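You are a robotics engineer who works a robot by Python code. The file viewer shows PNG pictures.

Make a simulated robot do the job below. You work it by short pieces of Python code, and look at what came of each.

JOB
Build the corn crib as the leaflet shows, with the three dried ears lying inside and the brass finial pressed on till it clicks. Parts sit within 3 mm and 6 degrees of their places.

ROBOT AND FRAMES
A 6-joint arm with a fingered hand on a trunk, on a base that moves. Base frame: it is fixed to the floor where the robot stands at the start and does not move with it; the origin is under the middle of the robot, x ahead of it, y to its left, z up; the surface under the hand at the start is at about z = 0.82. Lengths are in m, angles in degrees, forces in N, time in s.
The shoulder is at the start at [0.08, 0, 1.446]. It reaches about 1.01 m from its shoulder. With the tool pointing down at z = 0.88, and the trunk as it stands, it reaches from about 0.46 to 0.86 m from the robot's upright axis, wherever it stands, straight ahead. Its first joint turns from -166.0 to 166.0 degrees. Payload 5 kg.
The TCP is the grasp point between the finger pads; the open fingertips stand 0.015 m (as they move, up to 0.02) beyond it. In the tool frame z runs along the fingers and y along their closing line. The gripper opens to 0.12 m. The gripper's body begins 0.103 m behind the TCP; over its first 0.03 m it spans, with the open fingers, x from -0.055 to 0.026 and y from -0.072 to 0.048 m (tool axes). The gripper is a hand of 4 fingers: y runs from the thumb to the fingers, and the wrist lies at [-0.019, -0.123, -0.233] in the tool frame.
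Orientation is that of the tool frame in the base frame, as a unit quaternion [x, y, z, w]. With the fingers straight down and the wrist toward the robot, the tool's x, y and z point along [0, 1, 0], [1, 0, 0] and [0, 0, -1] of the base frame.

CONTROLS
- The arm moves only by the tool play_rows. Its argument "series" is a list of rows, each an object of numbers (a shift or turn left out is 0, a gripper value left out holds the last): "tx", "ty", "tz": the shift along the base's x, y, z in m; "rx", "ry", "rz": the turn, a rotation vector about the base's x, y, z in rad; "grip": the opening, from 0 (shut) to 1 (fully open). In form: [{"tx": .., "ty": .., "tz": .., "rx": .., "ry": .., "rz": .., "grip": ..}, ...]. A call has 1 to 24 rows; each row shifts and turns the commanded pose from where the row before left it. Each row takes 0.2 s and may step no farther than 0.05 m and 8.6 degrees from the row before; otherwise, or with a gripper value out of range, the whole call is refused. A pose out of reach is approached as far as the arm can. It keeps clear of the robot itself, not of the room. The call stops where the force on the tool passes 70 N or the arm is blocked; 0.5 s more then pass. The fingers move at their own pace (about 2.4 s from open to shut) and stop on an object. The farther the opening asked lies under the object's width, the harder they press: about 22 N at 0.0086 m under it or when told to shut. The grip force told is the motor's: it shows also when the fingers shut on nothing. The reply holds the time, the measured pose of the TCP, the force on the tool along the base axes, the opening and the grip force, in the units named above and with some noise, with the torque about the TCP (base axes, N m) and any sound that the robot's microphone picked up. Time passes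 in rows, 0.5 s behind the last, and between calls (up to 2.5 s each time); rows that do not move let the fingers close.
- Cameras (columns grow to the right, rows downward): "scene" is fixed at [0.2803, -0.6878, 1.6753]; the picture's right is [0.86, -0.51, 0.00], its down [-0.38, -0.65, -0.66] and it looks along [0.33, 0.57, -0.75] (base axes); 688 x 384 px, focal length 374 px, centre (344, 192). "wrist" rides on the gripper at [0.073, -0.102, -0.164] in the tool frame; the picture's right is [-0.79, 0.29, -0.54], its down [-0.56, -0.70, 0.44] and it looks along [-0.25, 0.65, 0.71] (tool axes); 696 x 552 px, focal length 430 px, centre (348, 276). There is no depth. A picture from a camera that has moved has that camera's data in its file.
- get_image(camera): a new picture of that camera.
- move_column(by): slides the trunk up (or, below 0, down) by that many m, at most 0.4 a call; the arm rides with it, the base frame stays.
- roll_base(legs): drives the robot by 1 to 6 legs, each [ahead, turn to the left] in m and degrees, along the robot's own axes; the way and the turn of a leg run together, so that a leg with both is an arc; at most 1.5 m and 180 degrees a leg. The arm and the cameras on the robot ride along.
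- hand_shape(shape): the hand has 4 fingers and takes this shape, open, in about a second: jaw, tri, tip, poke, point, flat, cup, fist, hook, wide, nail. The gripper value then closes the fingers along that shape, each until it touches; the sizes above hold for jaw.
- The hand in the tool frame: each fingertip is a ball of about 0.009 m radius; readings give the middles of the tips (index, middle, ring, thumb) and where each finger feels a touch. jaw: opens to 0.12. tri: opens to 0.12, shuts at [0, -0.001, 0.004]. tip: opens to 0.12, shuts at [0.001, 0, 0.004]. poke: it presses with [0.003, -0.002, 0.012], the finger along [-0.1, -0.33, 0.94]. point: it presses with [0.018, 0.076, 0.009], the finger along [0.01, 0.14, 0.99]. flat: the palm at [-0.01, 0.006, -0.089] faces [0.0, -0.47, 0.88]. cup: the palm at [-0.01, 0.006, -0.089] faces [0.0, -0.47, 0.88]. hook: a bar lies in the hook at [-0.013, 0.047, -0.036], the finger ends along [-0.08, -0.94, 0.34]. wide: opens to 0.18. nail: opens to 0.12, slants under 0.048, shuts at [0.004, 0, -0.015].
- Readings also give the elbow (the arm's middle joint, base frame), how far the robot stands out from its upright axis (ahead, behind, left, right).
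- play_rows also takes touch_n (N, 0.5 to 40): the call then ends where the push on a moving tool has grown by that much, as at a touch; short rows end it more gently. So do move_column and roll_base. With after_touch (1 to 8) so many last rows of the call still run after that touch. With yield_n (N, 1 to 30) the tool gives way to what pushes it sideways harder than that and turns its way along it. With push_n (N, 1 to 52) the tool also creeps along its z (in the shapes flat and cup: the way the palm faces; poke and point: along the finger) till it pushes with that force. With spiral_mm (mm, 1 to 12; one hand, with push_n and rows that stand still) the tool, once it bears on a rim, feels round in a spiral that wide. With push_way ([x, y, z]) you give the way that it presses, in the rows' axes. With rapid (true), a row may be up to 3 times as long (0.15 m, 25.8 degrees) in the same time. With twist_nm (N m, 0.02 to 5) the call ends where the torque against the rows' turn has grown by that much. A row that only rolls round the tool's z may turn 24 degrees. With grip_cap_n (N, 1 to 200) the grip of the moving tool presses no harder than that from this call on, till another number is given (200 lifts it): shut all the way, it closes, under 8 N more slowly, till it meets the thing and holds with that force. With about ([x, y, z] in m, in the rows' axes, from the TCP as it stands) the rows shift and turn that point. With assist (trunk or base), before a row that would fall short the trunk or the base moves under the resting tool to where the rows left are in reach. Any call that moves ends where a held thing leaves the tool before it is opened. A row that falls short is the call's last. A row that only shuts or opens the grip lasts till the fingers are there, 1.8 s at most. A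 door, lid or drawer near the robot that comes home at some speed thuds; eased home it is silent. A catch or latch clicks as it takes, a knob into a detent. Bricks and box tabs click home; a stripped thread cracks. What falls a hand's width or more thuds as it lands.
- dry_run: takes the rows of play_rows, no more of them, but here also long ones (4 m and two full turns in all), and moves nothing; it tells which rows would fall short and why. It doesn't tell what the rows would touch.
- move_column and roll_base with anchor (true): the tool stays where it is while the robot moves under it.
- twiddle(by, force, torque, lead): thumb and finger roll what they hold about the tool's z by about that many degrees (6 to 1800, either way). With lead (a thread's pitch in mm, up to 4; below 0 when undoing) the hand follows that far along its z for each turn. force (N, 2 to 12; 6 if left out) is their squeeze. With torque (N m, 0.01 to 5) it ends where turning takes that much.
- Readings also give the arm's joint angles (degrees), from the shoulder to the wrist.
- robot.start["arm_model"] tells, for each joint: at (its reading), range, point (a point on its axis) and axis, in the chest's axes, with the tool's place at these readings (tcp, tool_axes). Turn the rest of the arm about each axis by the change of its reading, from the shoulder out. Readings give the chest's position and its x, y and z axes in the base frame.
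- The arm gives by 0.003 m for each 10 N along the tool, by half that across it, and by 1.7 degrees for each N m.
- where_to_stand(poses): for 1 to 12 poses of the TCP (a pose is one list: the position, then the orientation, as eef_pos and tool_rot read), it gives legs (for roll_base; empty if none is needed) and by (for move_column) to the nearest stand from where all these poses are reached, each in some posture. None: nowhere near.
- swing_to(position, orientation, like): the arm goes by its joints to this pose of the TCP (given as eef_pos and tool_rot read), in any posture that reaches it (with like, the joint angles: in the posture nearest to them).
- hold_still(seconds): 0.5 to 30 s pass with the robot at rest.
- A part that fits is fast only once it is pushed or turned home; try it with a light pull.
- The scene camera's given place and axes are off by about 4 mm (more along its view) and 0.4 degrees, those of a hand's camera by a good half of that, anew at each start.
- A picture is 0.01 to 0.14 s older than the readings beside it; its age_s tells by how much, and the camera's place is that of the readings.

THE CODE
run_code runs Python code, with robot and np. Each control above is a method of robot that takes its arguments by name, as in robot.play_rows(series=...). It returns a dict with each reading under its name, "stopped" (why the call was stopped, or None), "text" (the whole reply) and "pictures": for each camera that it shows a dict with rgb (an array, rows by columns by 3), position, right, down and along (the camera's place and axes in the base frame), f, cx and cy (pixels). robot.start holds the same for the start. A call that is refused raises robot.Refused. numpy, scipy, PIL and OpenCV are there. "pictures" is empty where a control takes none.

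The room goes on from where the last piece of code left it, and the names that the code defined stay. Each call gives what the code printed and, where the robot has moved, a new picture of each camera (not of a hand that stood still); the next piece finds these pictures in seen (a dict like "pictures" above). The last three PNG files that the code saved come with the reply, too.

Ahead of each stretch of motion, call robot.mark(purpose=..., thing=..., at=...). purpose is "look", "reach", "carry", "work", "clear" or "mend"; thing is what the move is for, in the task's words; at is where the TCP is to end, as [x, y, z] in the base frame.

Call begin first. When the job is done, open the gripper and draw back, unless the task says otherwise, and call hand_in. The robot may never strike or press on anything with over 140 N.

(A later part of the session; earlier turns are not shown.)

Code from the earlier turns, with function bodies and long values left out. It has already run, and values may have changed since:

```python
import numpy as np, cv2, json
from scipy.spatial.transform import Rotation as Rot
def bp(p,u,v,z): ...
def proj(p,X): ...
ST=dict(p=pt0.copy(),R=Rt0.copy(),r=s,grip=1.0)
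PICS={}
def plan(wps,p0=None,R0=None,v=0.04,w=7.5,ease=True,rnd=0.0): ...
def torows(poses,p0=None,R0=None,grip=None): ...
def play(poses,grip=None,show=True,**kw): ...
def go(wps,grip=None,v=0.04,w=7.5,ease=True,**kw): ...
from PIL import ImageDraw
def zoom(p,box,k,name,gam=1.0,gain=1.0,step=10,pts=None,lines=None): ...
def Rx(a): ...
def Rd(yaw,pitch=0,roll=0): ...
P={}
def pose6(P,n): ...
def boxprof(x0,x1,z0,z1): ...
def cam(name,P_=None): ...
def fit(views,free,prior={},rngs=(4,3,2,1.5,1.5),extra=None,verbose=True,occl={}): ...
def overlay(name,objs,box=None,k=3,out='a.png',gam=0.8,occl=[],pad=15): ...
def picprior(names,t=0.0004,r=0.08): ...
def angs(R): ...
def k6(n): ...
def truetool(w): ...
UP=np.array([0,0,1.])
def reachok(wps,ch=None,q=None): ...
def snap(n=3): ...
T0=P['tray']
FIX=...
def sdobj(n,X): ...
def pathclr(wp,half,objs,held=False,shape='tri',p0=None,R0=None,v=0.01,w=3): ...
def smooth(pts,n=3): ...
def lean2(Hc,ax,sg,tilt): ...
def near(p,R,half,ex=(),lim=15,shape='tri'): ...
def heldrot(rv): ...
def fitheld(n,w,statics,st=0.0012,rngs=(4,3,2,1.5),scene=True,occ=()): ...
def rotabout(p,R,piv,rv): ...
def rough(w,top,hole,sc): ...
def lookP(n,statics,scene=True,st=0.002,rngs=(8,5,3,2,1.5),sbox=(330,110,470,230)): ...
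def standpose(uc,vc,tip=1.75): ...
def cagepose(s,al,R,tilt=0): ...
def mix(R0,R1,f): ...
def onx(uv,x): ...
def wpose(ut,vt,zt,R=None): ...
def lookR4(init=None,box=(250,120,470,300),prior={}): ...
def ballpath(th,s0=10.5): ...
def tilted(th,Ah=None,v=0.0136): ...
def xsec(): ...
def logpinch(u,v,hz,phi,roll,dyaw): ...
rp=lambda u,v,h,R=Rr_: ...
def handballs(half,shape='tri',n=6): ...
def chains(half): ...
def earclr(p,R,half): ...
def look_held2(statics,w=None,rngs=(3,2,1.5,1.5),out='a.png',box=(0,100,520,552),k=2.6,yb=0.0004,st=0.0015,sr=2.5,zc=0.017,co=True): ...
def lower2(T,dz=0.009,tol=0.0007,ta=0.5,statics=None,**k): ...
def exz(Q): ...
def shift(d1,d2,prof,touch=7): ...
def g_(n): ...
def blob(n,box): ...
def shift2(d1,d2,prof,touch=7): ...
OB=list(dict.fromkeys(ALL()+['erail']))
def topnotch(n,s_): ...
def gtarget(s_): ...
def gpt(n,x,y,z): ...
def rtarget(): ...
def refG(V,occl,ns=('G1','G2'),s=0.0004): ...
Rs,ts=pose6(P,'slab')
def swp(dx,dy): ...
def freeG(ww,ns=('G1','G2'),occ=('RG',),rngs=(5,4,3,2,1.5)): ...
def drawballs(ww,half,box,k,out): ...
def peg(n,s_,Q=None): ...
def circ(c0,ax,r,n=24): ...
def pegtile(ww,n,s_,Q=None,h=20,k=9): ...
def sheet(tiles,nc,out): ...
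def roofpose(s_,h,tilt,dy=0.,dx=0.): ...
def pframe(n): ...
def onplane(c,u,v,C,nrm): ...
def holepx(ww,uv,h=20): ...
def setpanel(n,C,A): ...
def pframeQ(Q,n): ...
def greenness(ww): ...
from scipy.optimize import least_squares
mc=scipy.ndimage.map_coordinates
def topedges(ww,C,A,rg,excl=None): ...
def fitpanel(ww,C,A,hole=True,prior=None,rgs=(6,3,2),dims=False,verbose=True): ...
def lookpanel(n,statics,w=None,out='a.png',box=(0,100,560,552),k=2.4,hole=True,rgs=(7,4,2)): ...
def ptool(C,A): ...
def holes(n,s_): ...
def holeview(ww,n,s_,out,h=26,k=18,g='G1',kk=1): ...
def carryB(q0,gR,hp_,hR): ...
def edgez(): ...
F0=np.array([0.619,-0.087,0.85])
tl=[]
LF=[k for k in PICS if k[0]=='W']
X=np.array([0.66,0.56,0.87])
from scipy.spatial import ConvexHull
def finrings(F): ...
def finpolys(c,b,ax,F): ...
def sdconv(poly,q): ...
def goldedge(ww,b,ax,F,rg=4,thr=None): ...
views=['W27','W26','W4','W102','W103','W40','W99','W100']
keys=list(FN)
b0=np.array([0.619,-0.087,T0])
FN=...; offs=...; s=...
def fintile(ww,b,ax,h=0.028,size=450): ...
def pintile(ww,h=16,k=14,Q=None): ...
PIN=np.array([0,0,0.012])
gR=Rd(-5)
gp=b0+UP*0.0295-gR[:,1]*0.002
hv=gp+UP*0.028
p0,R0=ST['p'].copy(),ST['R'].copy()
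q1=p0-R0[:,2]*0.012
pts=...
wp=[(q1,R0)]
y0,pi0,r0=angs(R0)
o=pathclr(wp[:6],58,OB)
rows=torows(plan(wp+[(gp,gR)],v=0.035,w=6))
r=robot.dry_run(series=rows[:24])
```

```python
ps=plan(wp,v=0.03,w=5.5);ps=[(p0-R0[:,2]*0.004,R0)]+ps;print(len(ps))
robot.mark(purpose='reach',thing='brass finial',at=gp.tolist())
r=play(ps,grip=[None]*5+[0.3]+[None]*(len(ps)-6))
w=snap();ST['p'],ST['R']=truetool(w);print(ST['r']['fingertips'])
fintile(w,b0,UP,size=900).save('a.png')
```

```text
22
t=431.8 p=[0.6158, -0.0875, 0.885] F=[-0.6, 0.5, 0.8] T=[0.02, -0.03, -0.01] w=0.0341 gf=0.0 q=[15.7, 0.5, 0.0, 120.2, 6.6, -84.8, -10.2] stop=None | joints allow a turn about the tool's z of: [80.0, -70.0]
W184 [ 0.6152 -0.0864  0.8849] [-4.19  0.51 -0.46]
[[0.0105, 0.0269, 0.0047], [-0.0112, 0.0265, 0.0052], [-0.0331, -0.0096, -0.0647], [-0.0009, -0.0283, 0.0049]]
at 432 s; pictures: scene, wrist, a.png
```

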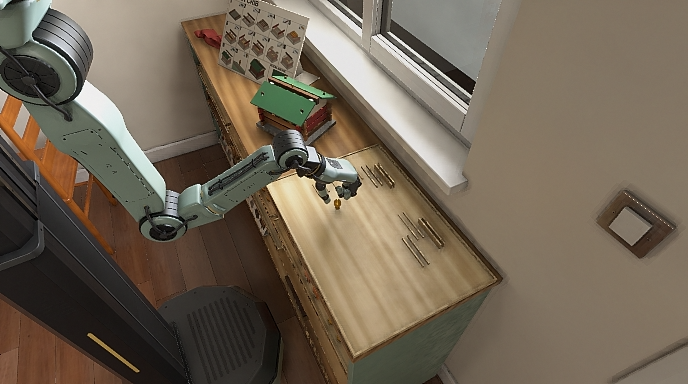

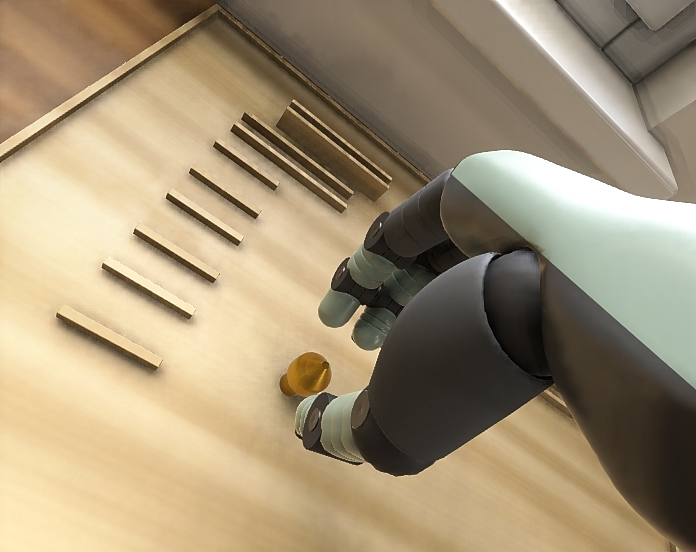

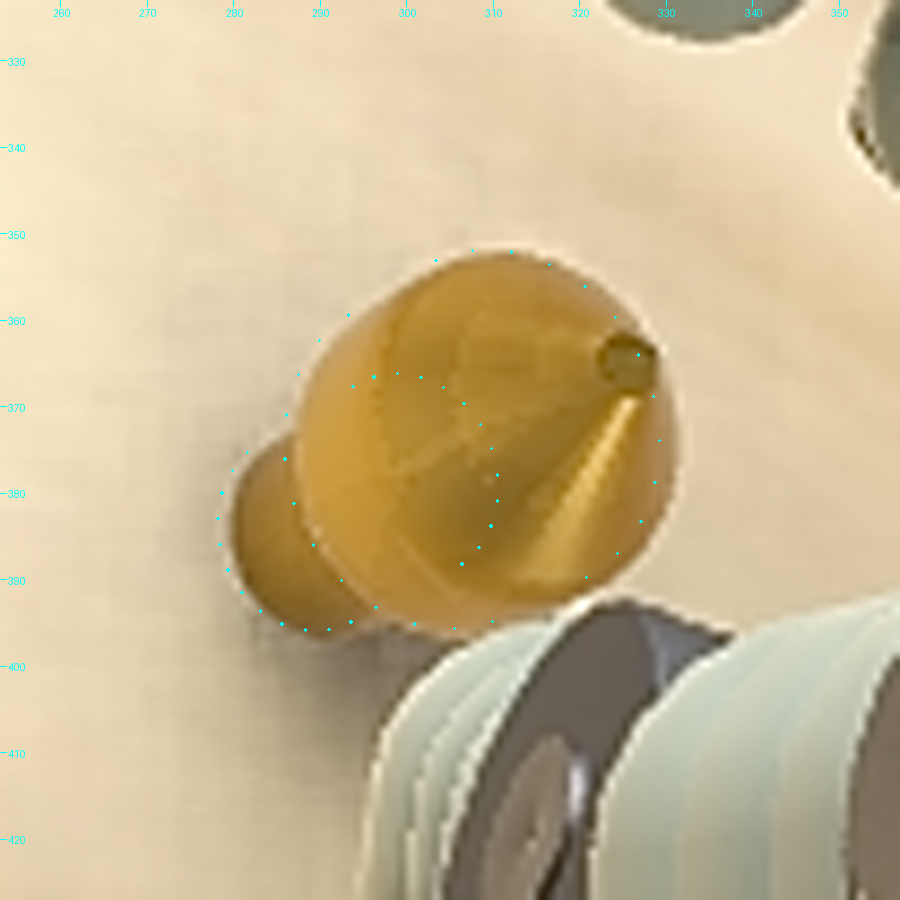

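```python
def finfit(ww,b,ax,free='xy',rgs=(4,2.5,2),prior=None,thr=(0.08,330),verbose=True):
    c=cam(ww)
    for rg in rgs:
        E=goldedge(ww,b,ax,FN,rg,thr=thr)
        def st(x): return (b+np.r_[x[:2],0]/1000,ax) if free=='xy' else (b+x[:3]/1000,(lambda a:a/np.linalg.norm(a))(ax+np.r_[np.radians(x[3:5]),0]))
        def f(x):
            pl=finpolys(c,*st(x),FN);return np.r_[np.minimum(sdconv(pl[0],E),sdconv(pl[1],E))/0.5,prior(*st(x)) if prior else []]
        s=least_squares(f,np.zeros(2 if free=='xy' else 5),loss='soft_l1');b,ax=st(s.x)
    if verbose: print('edge points',len(E),'res',np.median(abs(s.fun[:len(E)])*0.5).round(2))
    return b,ax
b1,_=finfit(w,b0,UP);print((b1-b0)*1000)
gR=Rd(-4.2);gp=b1+UP*0.0295-gR[:,1]*0.0017-gR[:,0]*(-0.0003)
ps=plan([(gp,gR)],v=0.005,ease=False);r=play(ps,touch_n=2)
if not r['stopped']:
    w=snap();p,R=truetool(w);b2,_=finfit(w,b1,UP);print('finial foot in hand',((b2-p)@R*1000).round(2));fintile(w,b2,UP,size=700).save('a.png')
```

```text
edge points 73 res 0.21
[-0.0195 -0.968   0.    ]
t=433.3 p=[0.6158, -0.0865, 0.8584] F=[0.2, 0.0, 0.5] T=[0.05, 0.01, 0.02] w=0.0341 gf=0.0 q=[15.8, -0.9, 0.0, 117.1, 7.0, -80.1, -10.7] stop=None | joints allow a turn about the tool's z of: [90.0, -80.0]
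W185 [ 0.6155 -0.0856  0.859 ] [-4.15  0.2  -0.06]
edge points 88 res 0.21
finial foot in hand [-0.17  2.03 30.63]
at 433 s; pictures: scene, wrist, a.png
```

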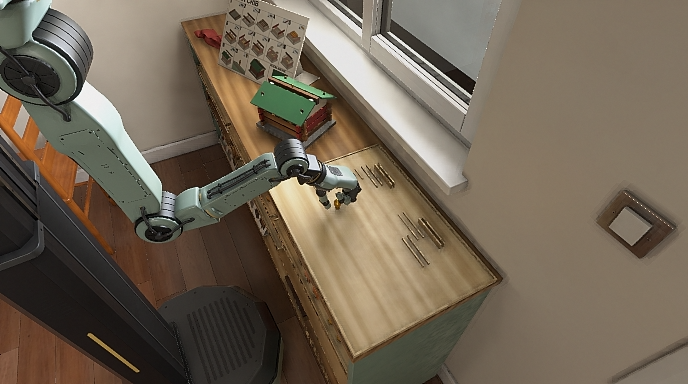

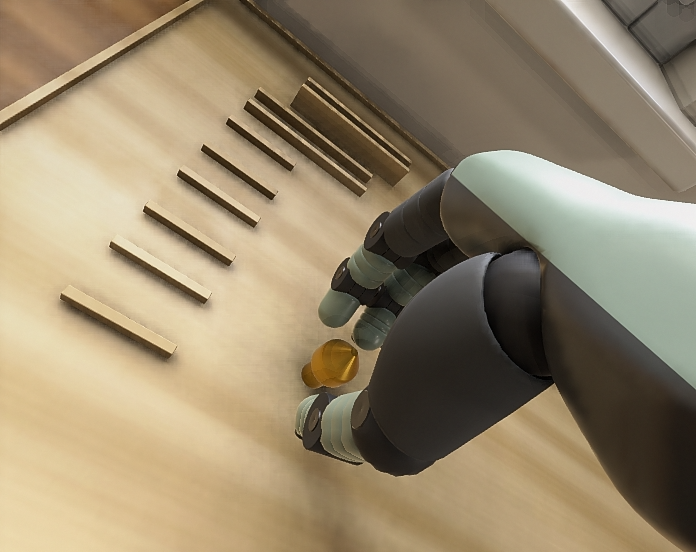

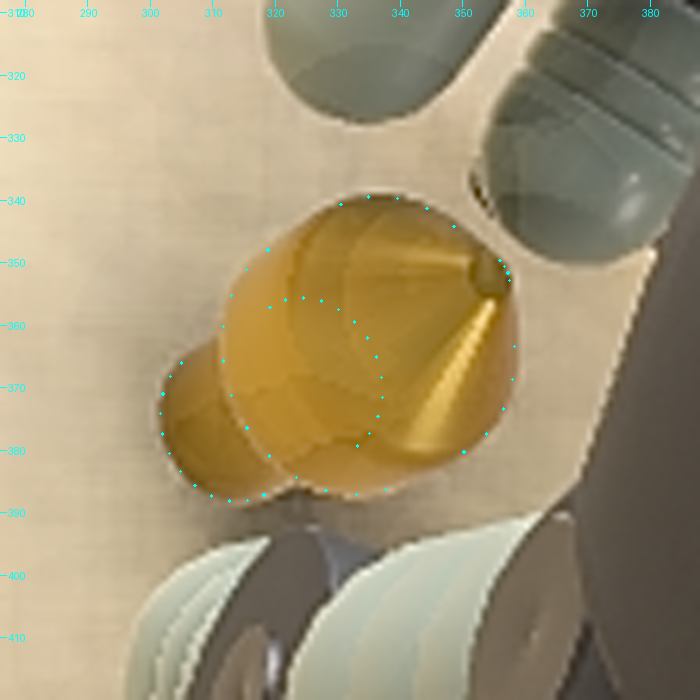

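```python
ST['p'],ST['R']=p,R;pn=p-UP*0.0025
r=play([(pn,R),(pn,R)],grip=[None,0.0],grip_cap_n=7)
r=play([(pn,R)],grip=0.0,grip_cap_n=14)
w=snap();p,R=truetool(w);print(ST['r']['fingertips']);ST['p'],ST['R']=p,R
fintile(w,b2,UP,size=900).save('a.png')
```

```text
t=434.8 p=[0.6174, -0.0865, 0.8562] F=[-1.5, 1.1, 1.0] T=[-0.01, -0.01, -0.01] w=0.0127 gf=6.5 q=[16.1, -1.2, 0.0, 116.7, 7.6, -79.4, -10.8] stop=None | touch: [[0.0051, 0.0089, 0.0063], [-0.0066, 0.0102, 0.0052], -, [-0.0008, -0.0084, 0.0038]] ; joints allow a turn about the tool's z of: [90.0, -80.0]
t=435.5 p=[0.6173, -0.0865, 0.8563] F=[-0.9, 0.0, -0.1] T=[0.0, 0.01, 0.0] w=0.0111 gf=13.7 q=[16.1, -1.2, 0.0, 116.7, 7.6, -79.4, -10.8] stop=None | mean force: [0.16, -0.28, -0.09] ; touch: [[0.0067, 0.009, 0.0054], [-0.0068, 0.0111, 0.0054], -, [-0.001, -0.0086, 0.0036]] ; joints allow a turn about the tool's z of: [90.0, -80.0]
W186 [ 0.6167 -0.0856  0.8564] [-4.25  0.09  0.32]
[[0.011, 0.0145, 0.0052], [-0.0114, 0.0159, 0.0043], [-0.0324, -0.0072, -0.0734], [-0.0002, -0.0164, 0.0042]]
at 435 s; pictures: scene, wrist, a.png
```

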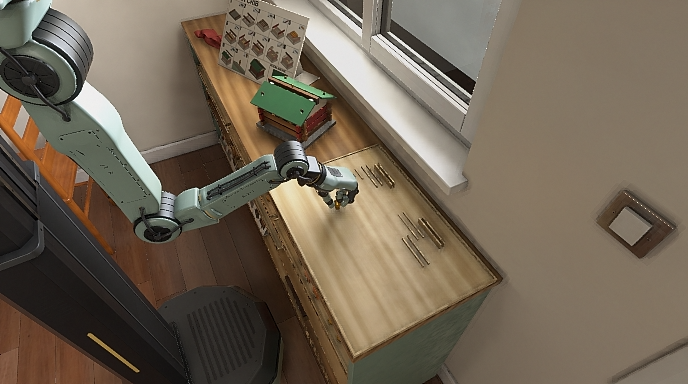

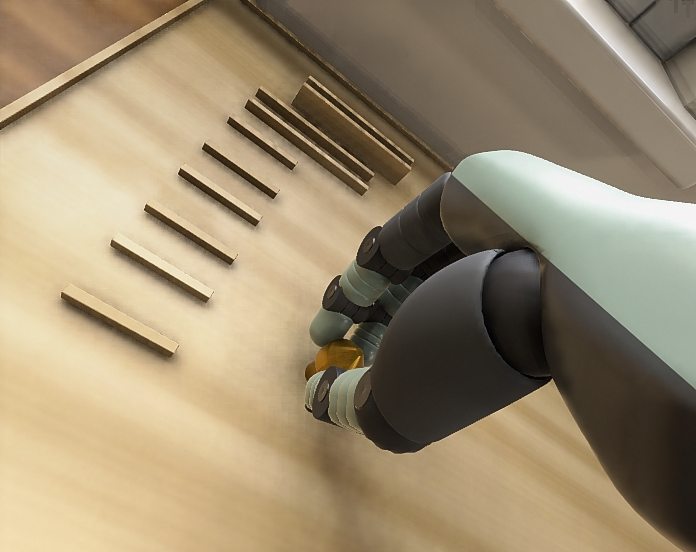

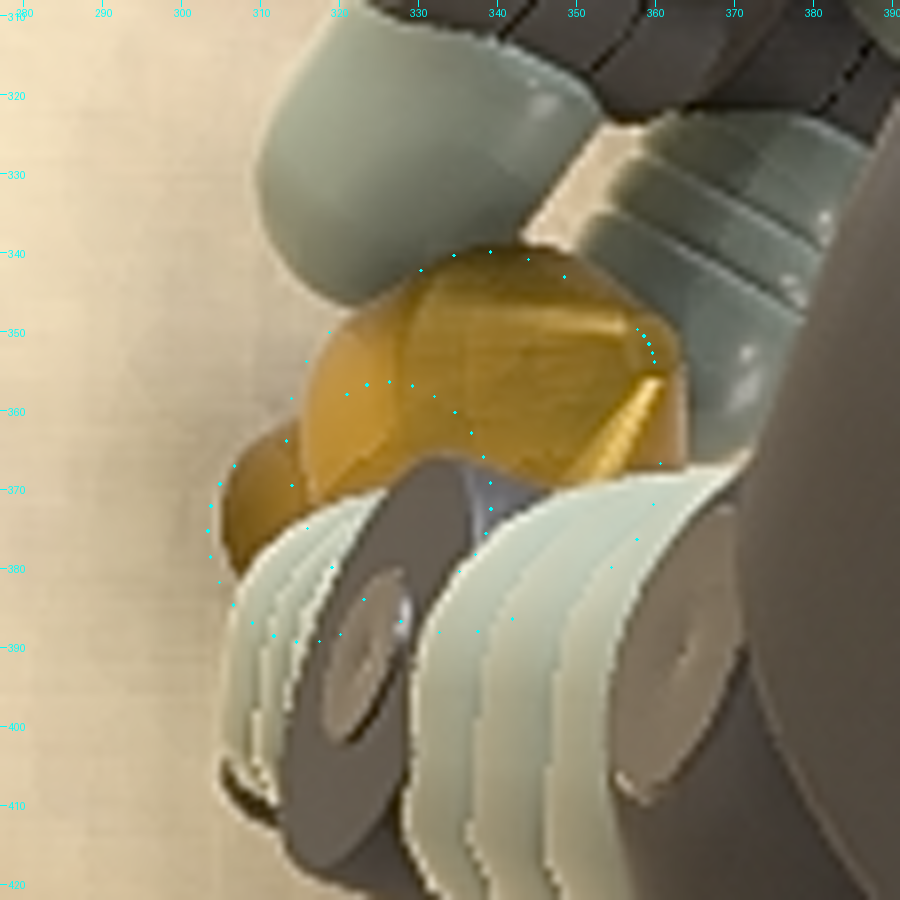

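```python
_ge=goldedge
def goldedge(ww,b,ax,F,rg=4,thr=None):
    E=_ge(ww,b,ax,F,rg,thr)
    if THUMB.get(ww) is not None: E=np.array([q for q in E if cv2.pointPolygonTest(THUMB[ww],(float(q[0]),float(q[1])),True)<-2.0])
    return E
TH0=np.array([(305,400),(307.5,381),(316,372),(327,369.5),(333,365.5),(346,370),(358,367.5),(372,366),(400,366),(400,440),(305,440)],'float32');THUMB={w:TH0}
def finheld(ww,foot,ax,zs=0.0006,tile='a.png'):
    p,R=truetool(ww);THUMB[ww]=TH0;tc=ST['r'].get('touch');cc=None
    if tc and all(tc[i] is not None for i in(0,1,3)):
        X=np.array([tc[i][:2] for i in(0,1,3)]);cc=least_squares(lambda x:np.linalg.norm(X-x,axis=1)-0.0105,[0,0.002]).x
    def pr(b,a):
        bl,al=(b-p)@R,a@R;m=bl+al*(bl[2]-0.0045)
        return np.r_[(bl[2]-foot[2])/zs,np.degrees(al[:2]-ax[:2])/3,(m[:2]-cc)/0.0006 if cc is not None else []]
    b,a=finfit(ww,p+R@foot,R@ax,free='all',prior=pr,thr=None,rgs=(3,2,1.5))
    if tile: fintile(ww,b,a,size=800).save(tile)
    print('foot in hand',((b-p)@R*1000).round(2),'axis tilt',np.degrees((a@R)[:2]).round(2),'touch centre',None if cc is None else (cc*1000).round(2));return (b-p)@R,a@R
foot,fax=finheld(w,np.array([-0.0007,0.002,0.0281]),np.array([0,0,-1.]))
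Rg,tg=pose6(P,'RG');obs=[('W181',281.7,528.8),('W165',323.2,378.6),('W171',367.5,275.3),('W183',291.0,531.8)]
s=least_squares(lambda x:np.concatenate([proj(cam(v),(tg+Rg@(x/1000+[0,0,P['rh']]))[None])[0]-[u_,v_] for v,u_,v_ in obs]),[0,0,12.5]);print('pin tip on beam',s.x.round(2),s.fun.round(2))
```

```text
edge points 65 res 0.15
foot in hand [-1.01  1.92 28.37] axis tilt [-0.72  0.55] touch centre [-1.26  2.04]
pin tip on beam [-0.14 -0.62 12.75] [ 0.12 -0.6  -1.21  0.62 -0.22 -0.69  1.    0.68]
at 435 s; pictures: a.png
```

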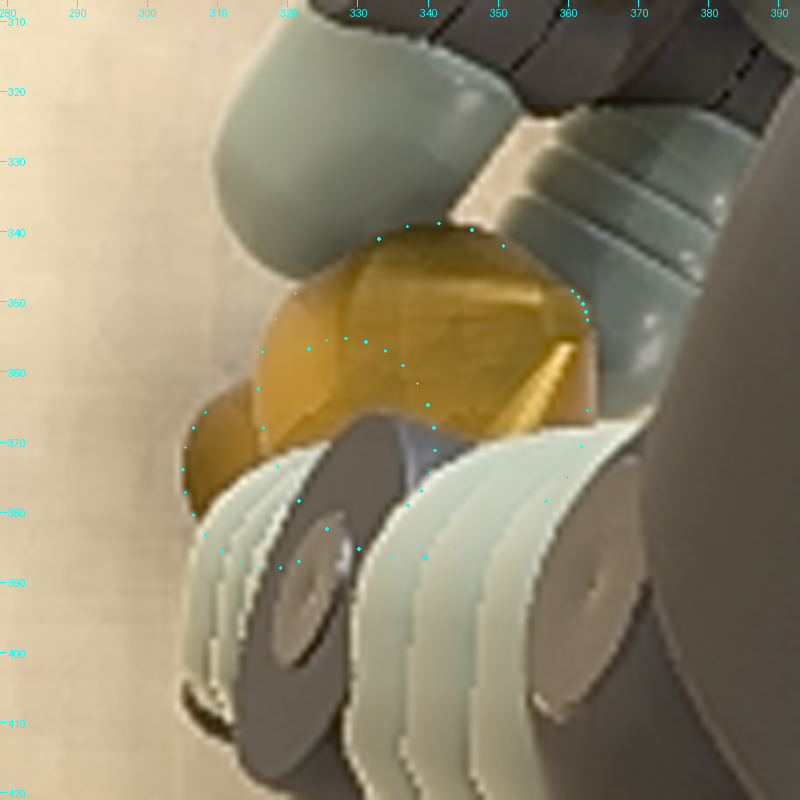

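```python
PIN=s.x/1000;PIN[2]=0.0128
def pinbase(): R,t=pose6(P,'RG');return t+R@np.r_[PIN[:2],P['rh']]
def ftool(X,yaw=24.):
    R=Rd(yaw);a=R@fax;R=Rot.from_rotvec(np.cross(a,UP)).as_matrix()@R;return X-R@foot,R
tp,tR=ftool(pinbase());hv,_=ftool(pinbase()+UP*0.023-Rs[:,1]*0.022);p0=ST['p'].copy()
pts=np.array(smooth([p0,p0+[0.01,0.01,0.08],np.r_[0.685,0.12,1.02],hv+UP*0.006-Rs[:,1]*0.05,hv],2));wp=[(p0+UP*0.008,ST['R'])]
for p in pts[1:]:
    f=np.clip((p[1]+0.07)/0.33,0,1);wp.append((p,mix(ST['R'],tR,f)@Rx(-4*np.sin(np.pi*f))))
wp[-1]=(hv,tR);ok=reachok(wp+[(tp,tR)]);o=pathclr(wp,16,[n for n in OB if n!='finial']);print(near(tp,tR,16,ex=['finial'],lim=30))
Xf=np.array([p+R@foot for p,R in plan(wp,v=0.005,ease=False)]);print('foot',{n:round(1000*float(sdobj(n,Xf).min())-6.5,1) for n in('RG','G2','P1','P2')})
rows=torows(plan(wp+[(tp,tR)],v=0.035,w=6));r=robot.dry_run(series=rows[:24]);print(len(rows),r['text'][:100])
if ok and r['text'].startswith('every'):
    robot.mark(purpose='carry',thing='brass finial',at=tp.tolist());r=go(wp,v=0.028,w=5)
    w=snap();fit({w:['G1','G2','RG','P1','P2']},k6(w),picprior([w],0.001,0.15),rngs=(5,3,2,1.5));ST['p'],ST['R']=truetool(w)
    overlay(w,['G1','G2','RG','P1','P2'],box=(0,150,560,552),k=2.4,out='b.png');foot,fax=finheld(w,foot,fax);pintile(w,20,18).save('c.png')
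```

```text
ik err 0.0 qmin [ -32.   -1.  105.   -5. -100.  -10.] qmax [ 16.  29. 126.   7. -81.   5.] end [-32.  27. 105.  -5. -95.   5.]
hand {'floor': (21.6, 0.0)}
{'P1': 16.8, 'P2': 18.5, 'RG': 8.3}
foot {'RG': 15.7, 'G2': 28.5, 'P1': 22.8, 'P2': 26.2}
16 every row is in reach
fingertips at the last pose, as now bent (base frame): [[0.69, 0.345, 1.004], 
t=439.8 p=[0.689, 0.3099, 1.0327] F=[0.0, -0.9, -0.7] T=[-0.03, 0.0, 0.03] w=0.0116 gf=14.2 q=[-29.5, 28.6, 0.0, 107.3, -4.0, -98.3, 3.2] stop=None | touch: [[0.0064, 0.008, 0.0053], [-0.0076, 0.0104, 0.0051], -, [-0.0013, -0.0079, 0.0043]] ; joints allow a turn about the tool's z of: [60.0, -80.0]
W187 [0.6893 0.3105 1.0325] [24.12 -0.88 -0.81]
W187.tx=0.30±0.39; W187.ty=0.52±0.31; W187.tz=0.07±0.14; W187.rx=-0.04±0.06; W187.ry=0.03±0.08; W187.rz=0.69±0.04
W187/G1:36,0.30  W187/G2:11,0.29  W187/RG:136,0.30  W187/P1:154,0.34  W187/P2:94,0.59
edge points 66 res 0.36
foot in hand [-0.16 -0.72 28.54] axis tilt [-4.03  8.3 ] touch centre [-1.95  2.07]
at 440 s; pictures: scene, wrist, b.png, a.png, c.png
```

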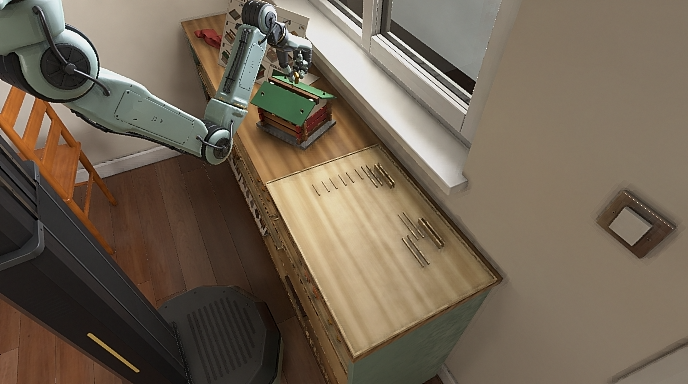

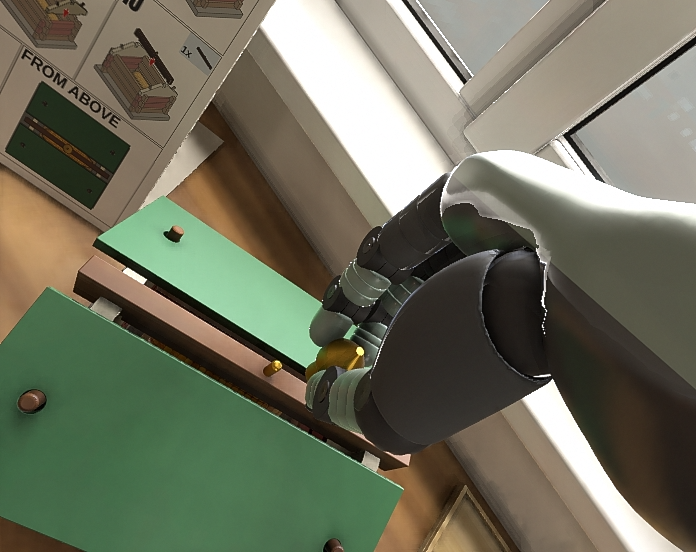

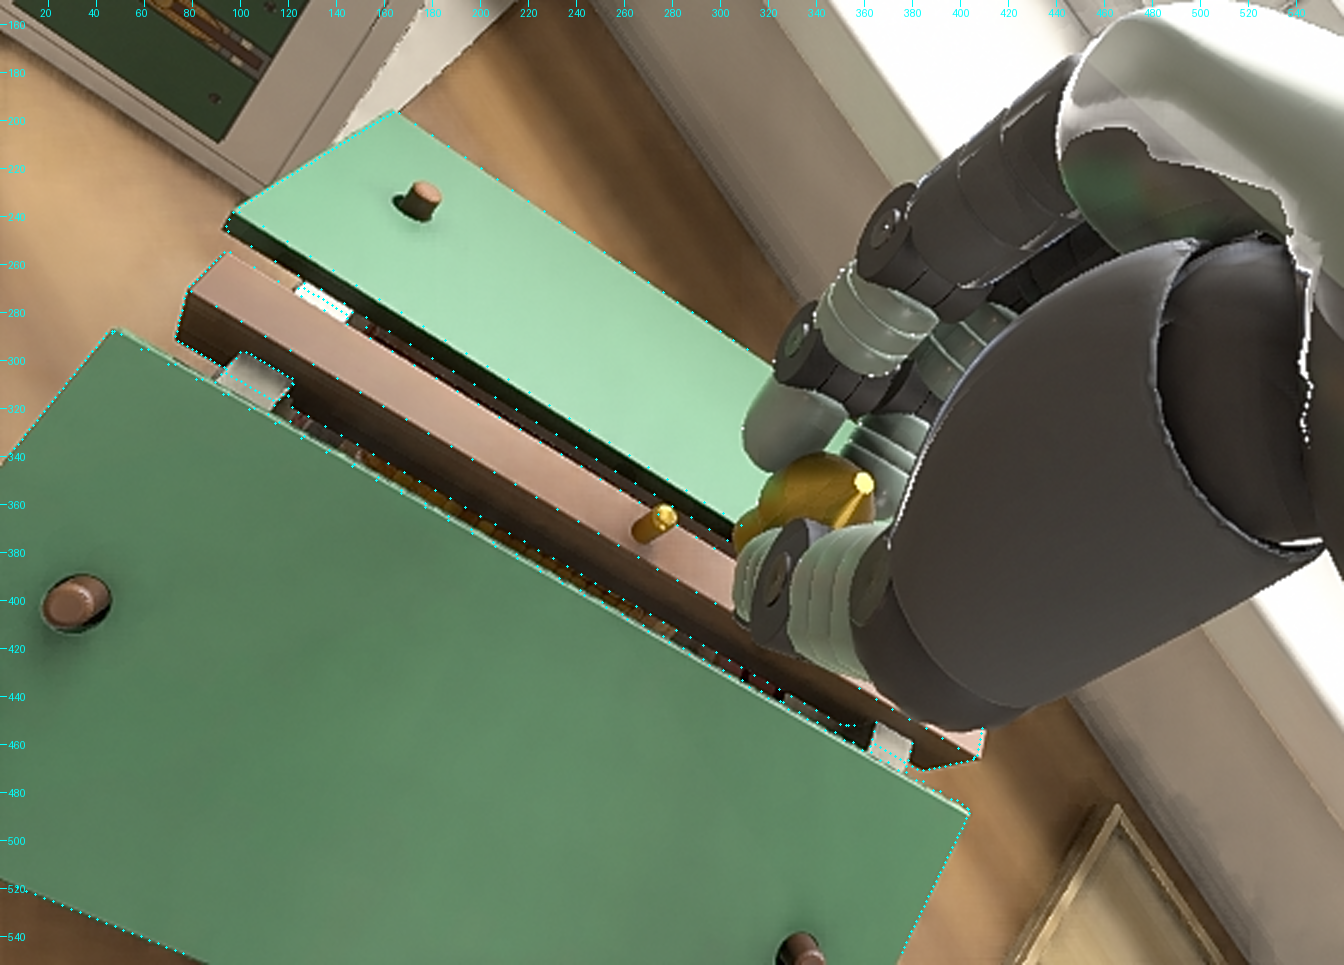

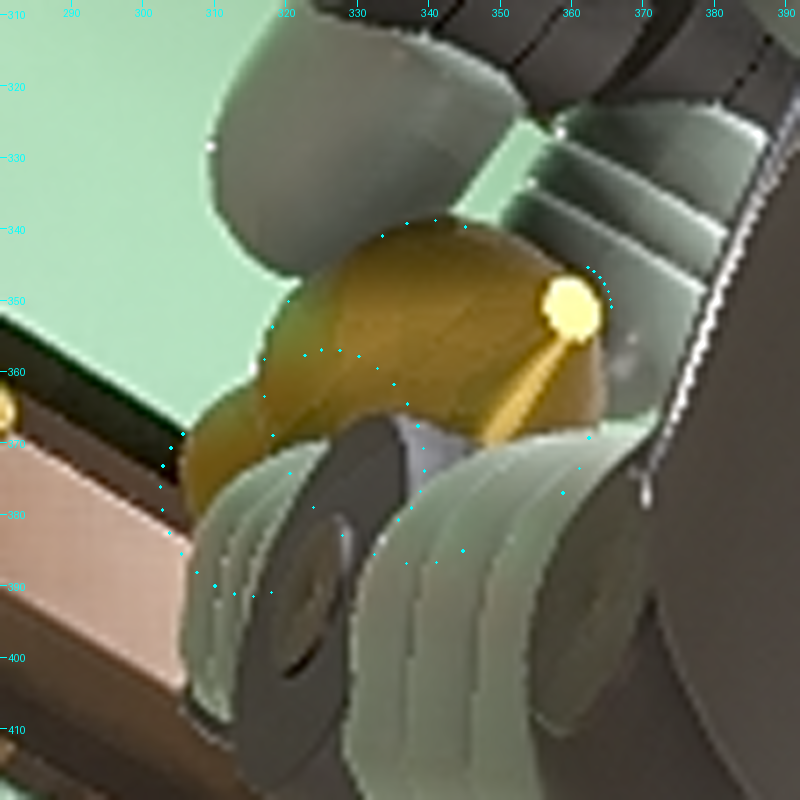

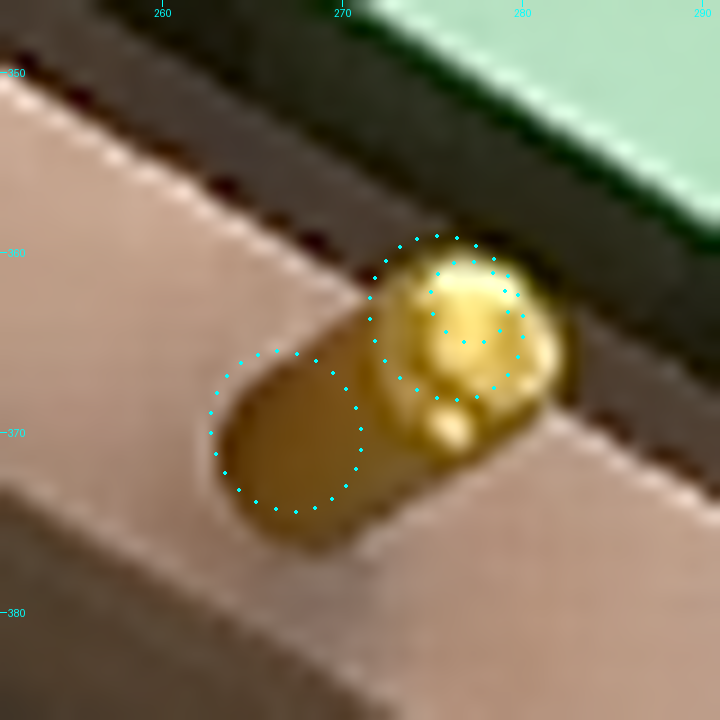

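```python
foot=np.array([-0.0011,0.00195,0.02837]);fax=np.array([np.radians(-0.8),np.radians(0.8),-1]);fax/=np.linalg.norm(fax)
p,R=truetool(w);c=cam(w);pb=pinbase();Rg,tg=pose6(P,'RG')
X1=bp(c,267.8,371.4,pb[2]);X2=bp(c,277.6,364.1,pb[2]+0.0128);X3=bp(c,277.2,365.2,pb[2]+0.0113)
for X in(X1,X2,X3): print(((X-tg)@Rg*1000).round(2))
PIN[:2]=(((X1+X2+X3)/3-tg)@Rg)[:2];print(PIN,(pinbase()-ts)@Rs*1000)
kprev={k[len(w):]:P[k] for k in k6(w)}
fintile(w,p+R@foot,R@fax,size=600).save('a.png')
q1,R1=ftool(pinbase()+UP*0.0215-Rs[:,1]*0.008);q2,R2=ftool(pinbase()+UP*0.0175)
r=play([(0.5*(ST['p']+q1),mix(ST['R'],R1,0.5)),(q1,R1),(0.3*q1+0.7*q2,R2),(q2,R2),(q2,R2)])
def lookF():
    w=snap();P.update({w+k:v for k,v in kprev.items()});fit({w:['G1','G2','RG','P1','P2']},k6(w),{w+k:(v,0.001 if '.t' in k else 0.15) for k,v in kprev.items()},rngs=(4,3,2,1.5),verbose=False)
    p,R=truetool(w);ST['p'],ST['R']=p,R;print(w,'foot off the pin base (slab axes) mm',((p+R@foot-pinbase())@Rs*1000).round(2),'tilt',np.degrees((R@fax)@Rs)[:2].round(2))
    sheet([fintile(w,p+R@foot,R@fax,size=600),zoom(PICS['S'+w[1:]],(280,60,315,95),17,None,gam=0.7)],2,'b.png');return w
w=lookF()
```

```text
[-0.95 -0.15 23.37]
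[-0.71 -0.13 36.17]
[-1.18 -0.26 34.67]
[-0.0009 -0.0002  0.0128] [ -0.6893  -2.3925 142.2887]
t=440.8 p=[0.6832, 0.3265, 1.0252] F=[0.5, -0.3, -1.3] T=[-0.05, 0.0, -0.02] w=0.0116 gf=14.1 q=[-31.5, 28.6, 0.0, 106.3, -5.0, -97.9, 4.2] stop=None | touch: [[0.0069, 0.0093, 0.0054], [-0.0081, 0.0106, 0.0047], -, [-0.0004, -0.009, 0.0042]] ; joints allow a turn about the tool's z of: [60.0, -90.0]
W188 [0.6828 0.3271 1.026 ] [24.53 -0.27 -1.07]
W188 foot off the pin base (slab axes) mm [ 0.16 -1.11 18.16] tilt [ 0.23 -0.28]
at 441 s; pictures: scene, wrist, a.png, b.png
```

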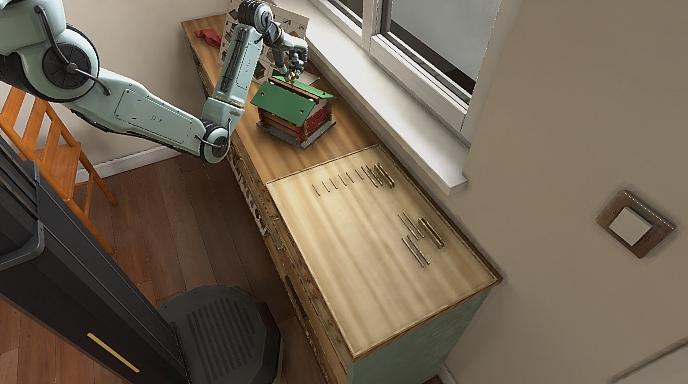

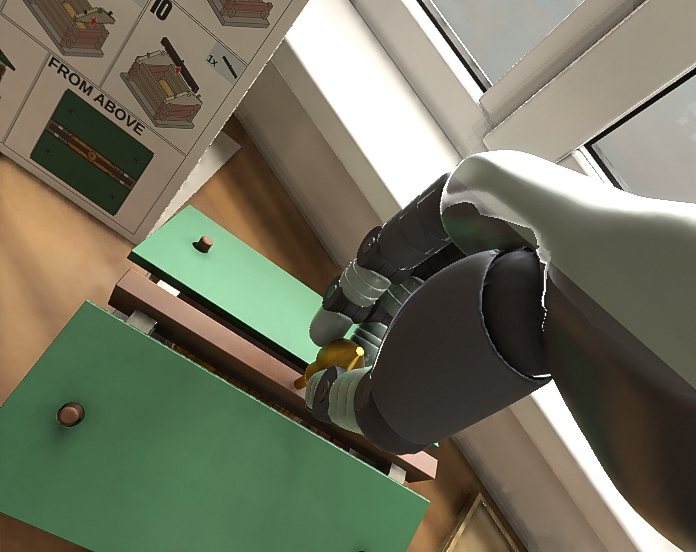

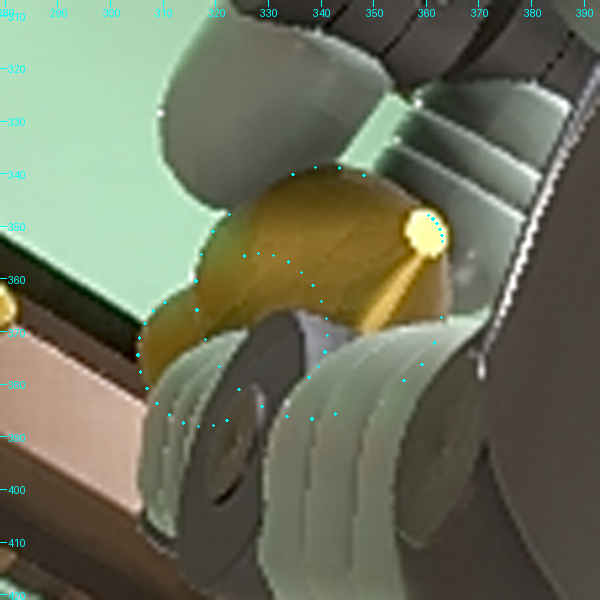

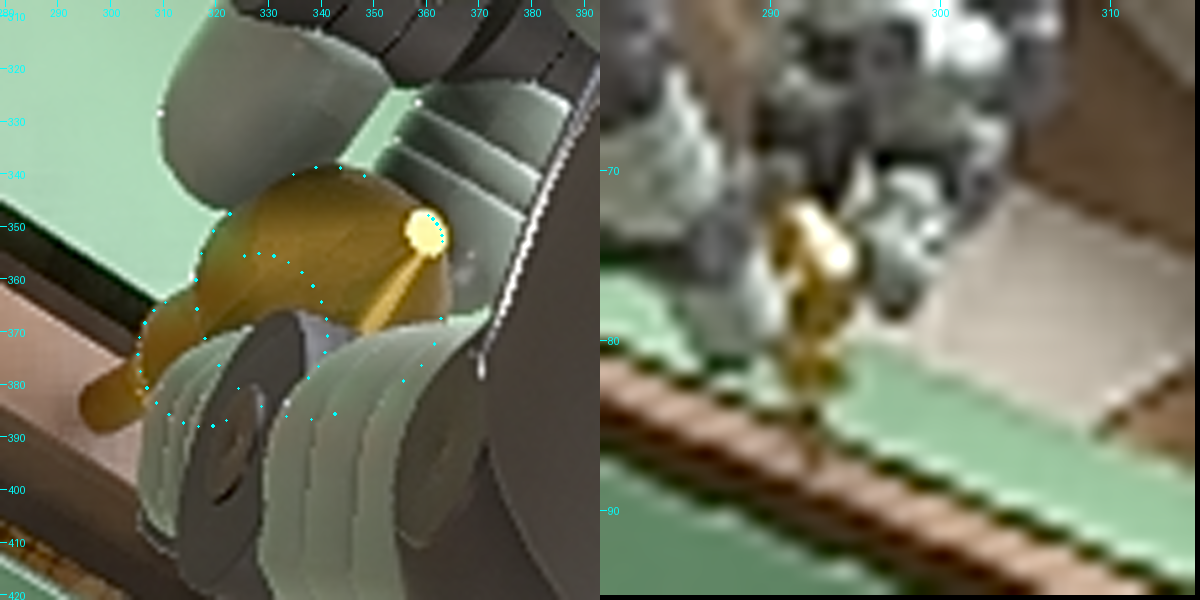

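```python
p,R=truetool(w);c=cam(w);X1=bp(c,298.8,384.3,pinbase()[2]);print(((X1-pinbase())@Rs*1000).round(2),((p+R@foot-X1)@Rs*1000).round(2))
pintile(w,14,26).save('a.png');overlay(w,['G1','G2','RG','P1','P2'],box=(60,190,220,360),k=6,out='b.png');overlay(w,['G1','G2','RG','P1','P2'],box=(350,420,470,520),k=8,out='c.png')
```

```text
[ 0.08 -0.46  0.  ] [ 0.08 -0.65 18.16]
at 441 s; pictures: a.png, b.png, c.png
```

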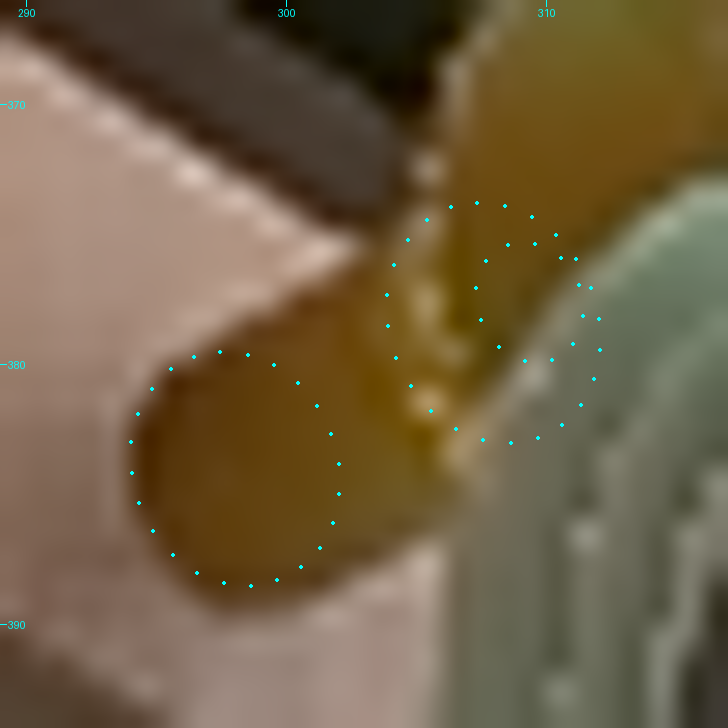

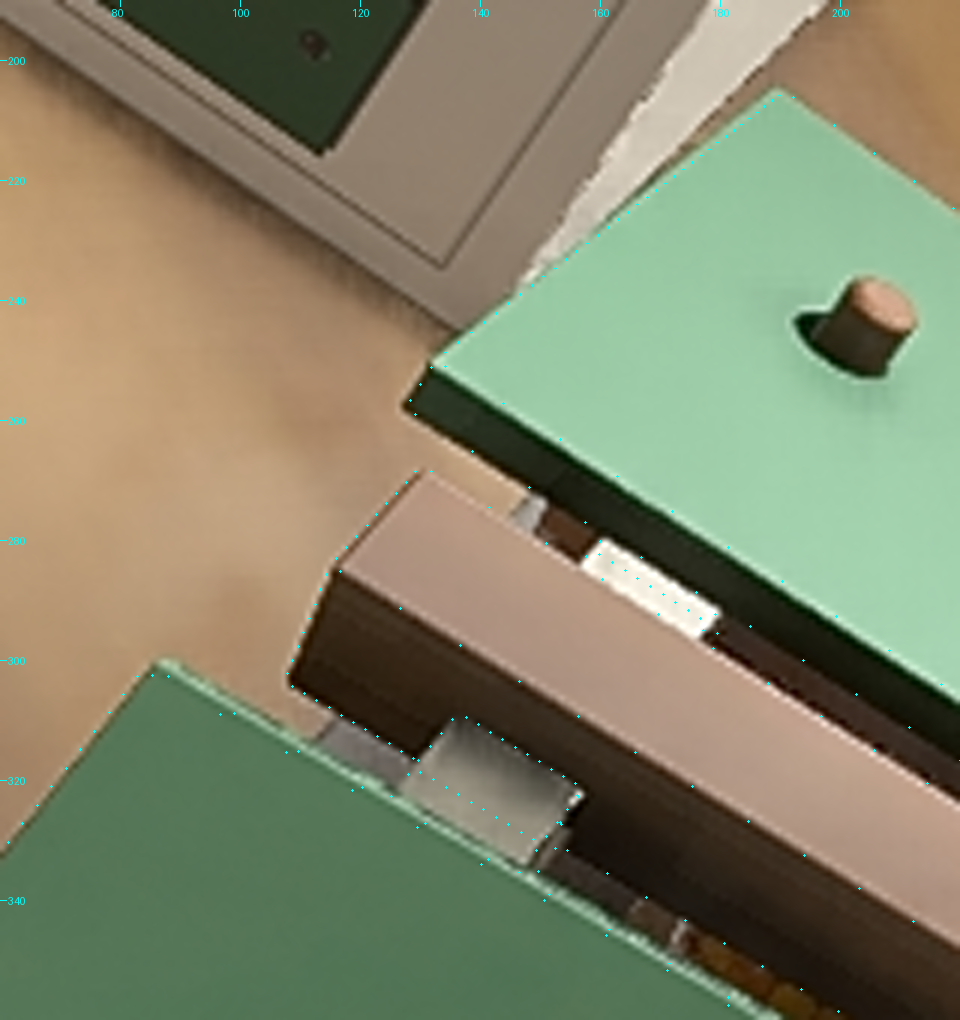

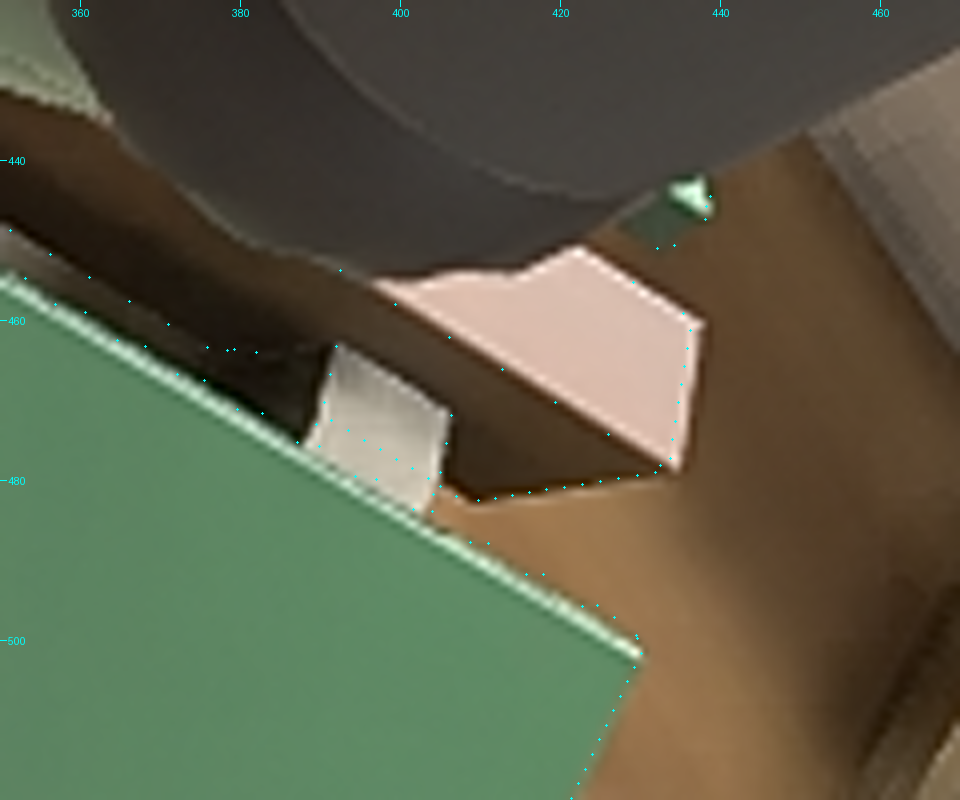

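```python
Xp=X1+Rs@np.array([-0.0002,0.0002,0.0004])
ps=[(Xp+UP*h-R@foot,R) for h in(0.0165,0.0145,0.0128,0.011,0.009,0.007,0.005,0.003,0.0015,0.0)]
robot.mark(purpose='work',thing='brass finial (onto the pin, pressed till it clicks)',at=ps[-1][0].tolist())
r=play(ps,touch_n=3);print(r['text'][-250:]);w=lookF()
```

```text
t=443.1 p=[0.6805, 0.3263, 1.0092] F=[0.7, -0.2, 3.1] T=[0.03, 0.04, -0.01] w=0.0119 gf=13.7 q=[-31.6, 27.0, 0.0, 105.6, -5.0, -95.4, 4.5] stop=None | touch: [[0.0073, 0.0095, 0.005], [-0.008, 0.0121, 0.0047], -, [-0.0014, -0.0079, 0.0034]] ; joints allow a turn about the tool's z of: [70.0, -90.0] ; heard: snap
el left (down, up): [-0.665, 0.175]
robot x, y, heading: [0.0779, 0.0021, 0.0]
stands out: [0.676, 0.296, 0.373, 0.338]
chest position: [0.0719, 0.0004, 1.3851]
chest axes: [[1.0, 0.0008, 0.0002], [-0.0008, 1.0, 0.0], [-0.0002, 0.0, 1.0]]
heard: snap
W189 [0.6805 0.3273 1.0101] [24.62 -0.45 -0.95]
W189 foot off the pin base (slab axes) mm [-0.85  0.15  1.47] tilt [ 0.09 -0.41]
at 443 s; pictures: scene, wrist, b.png
```

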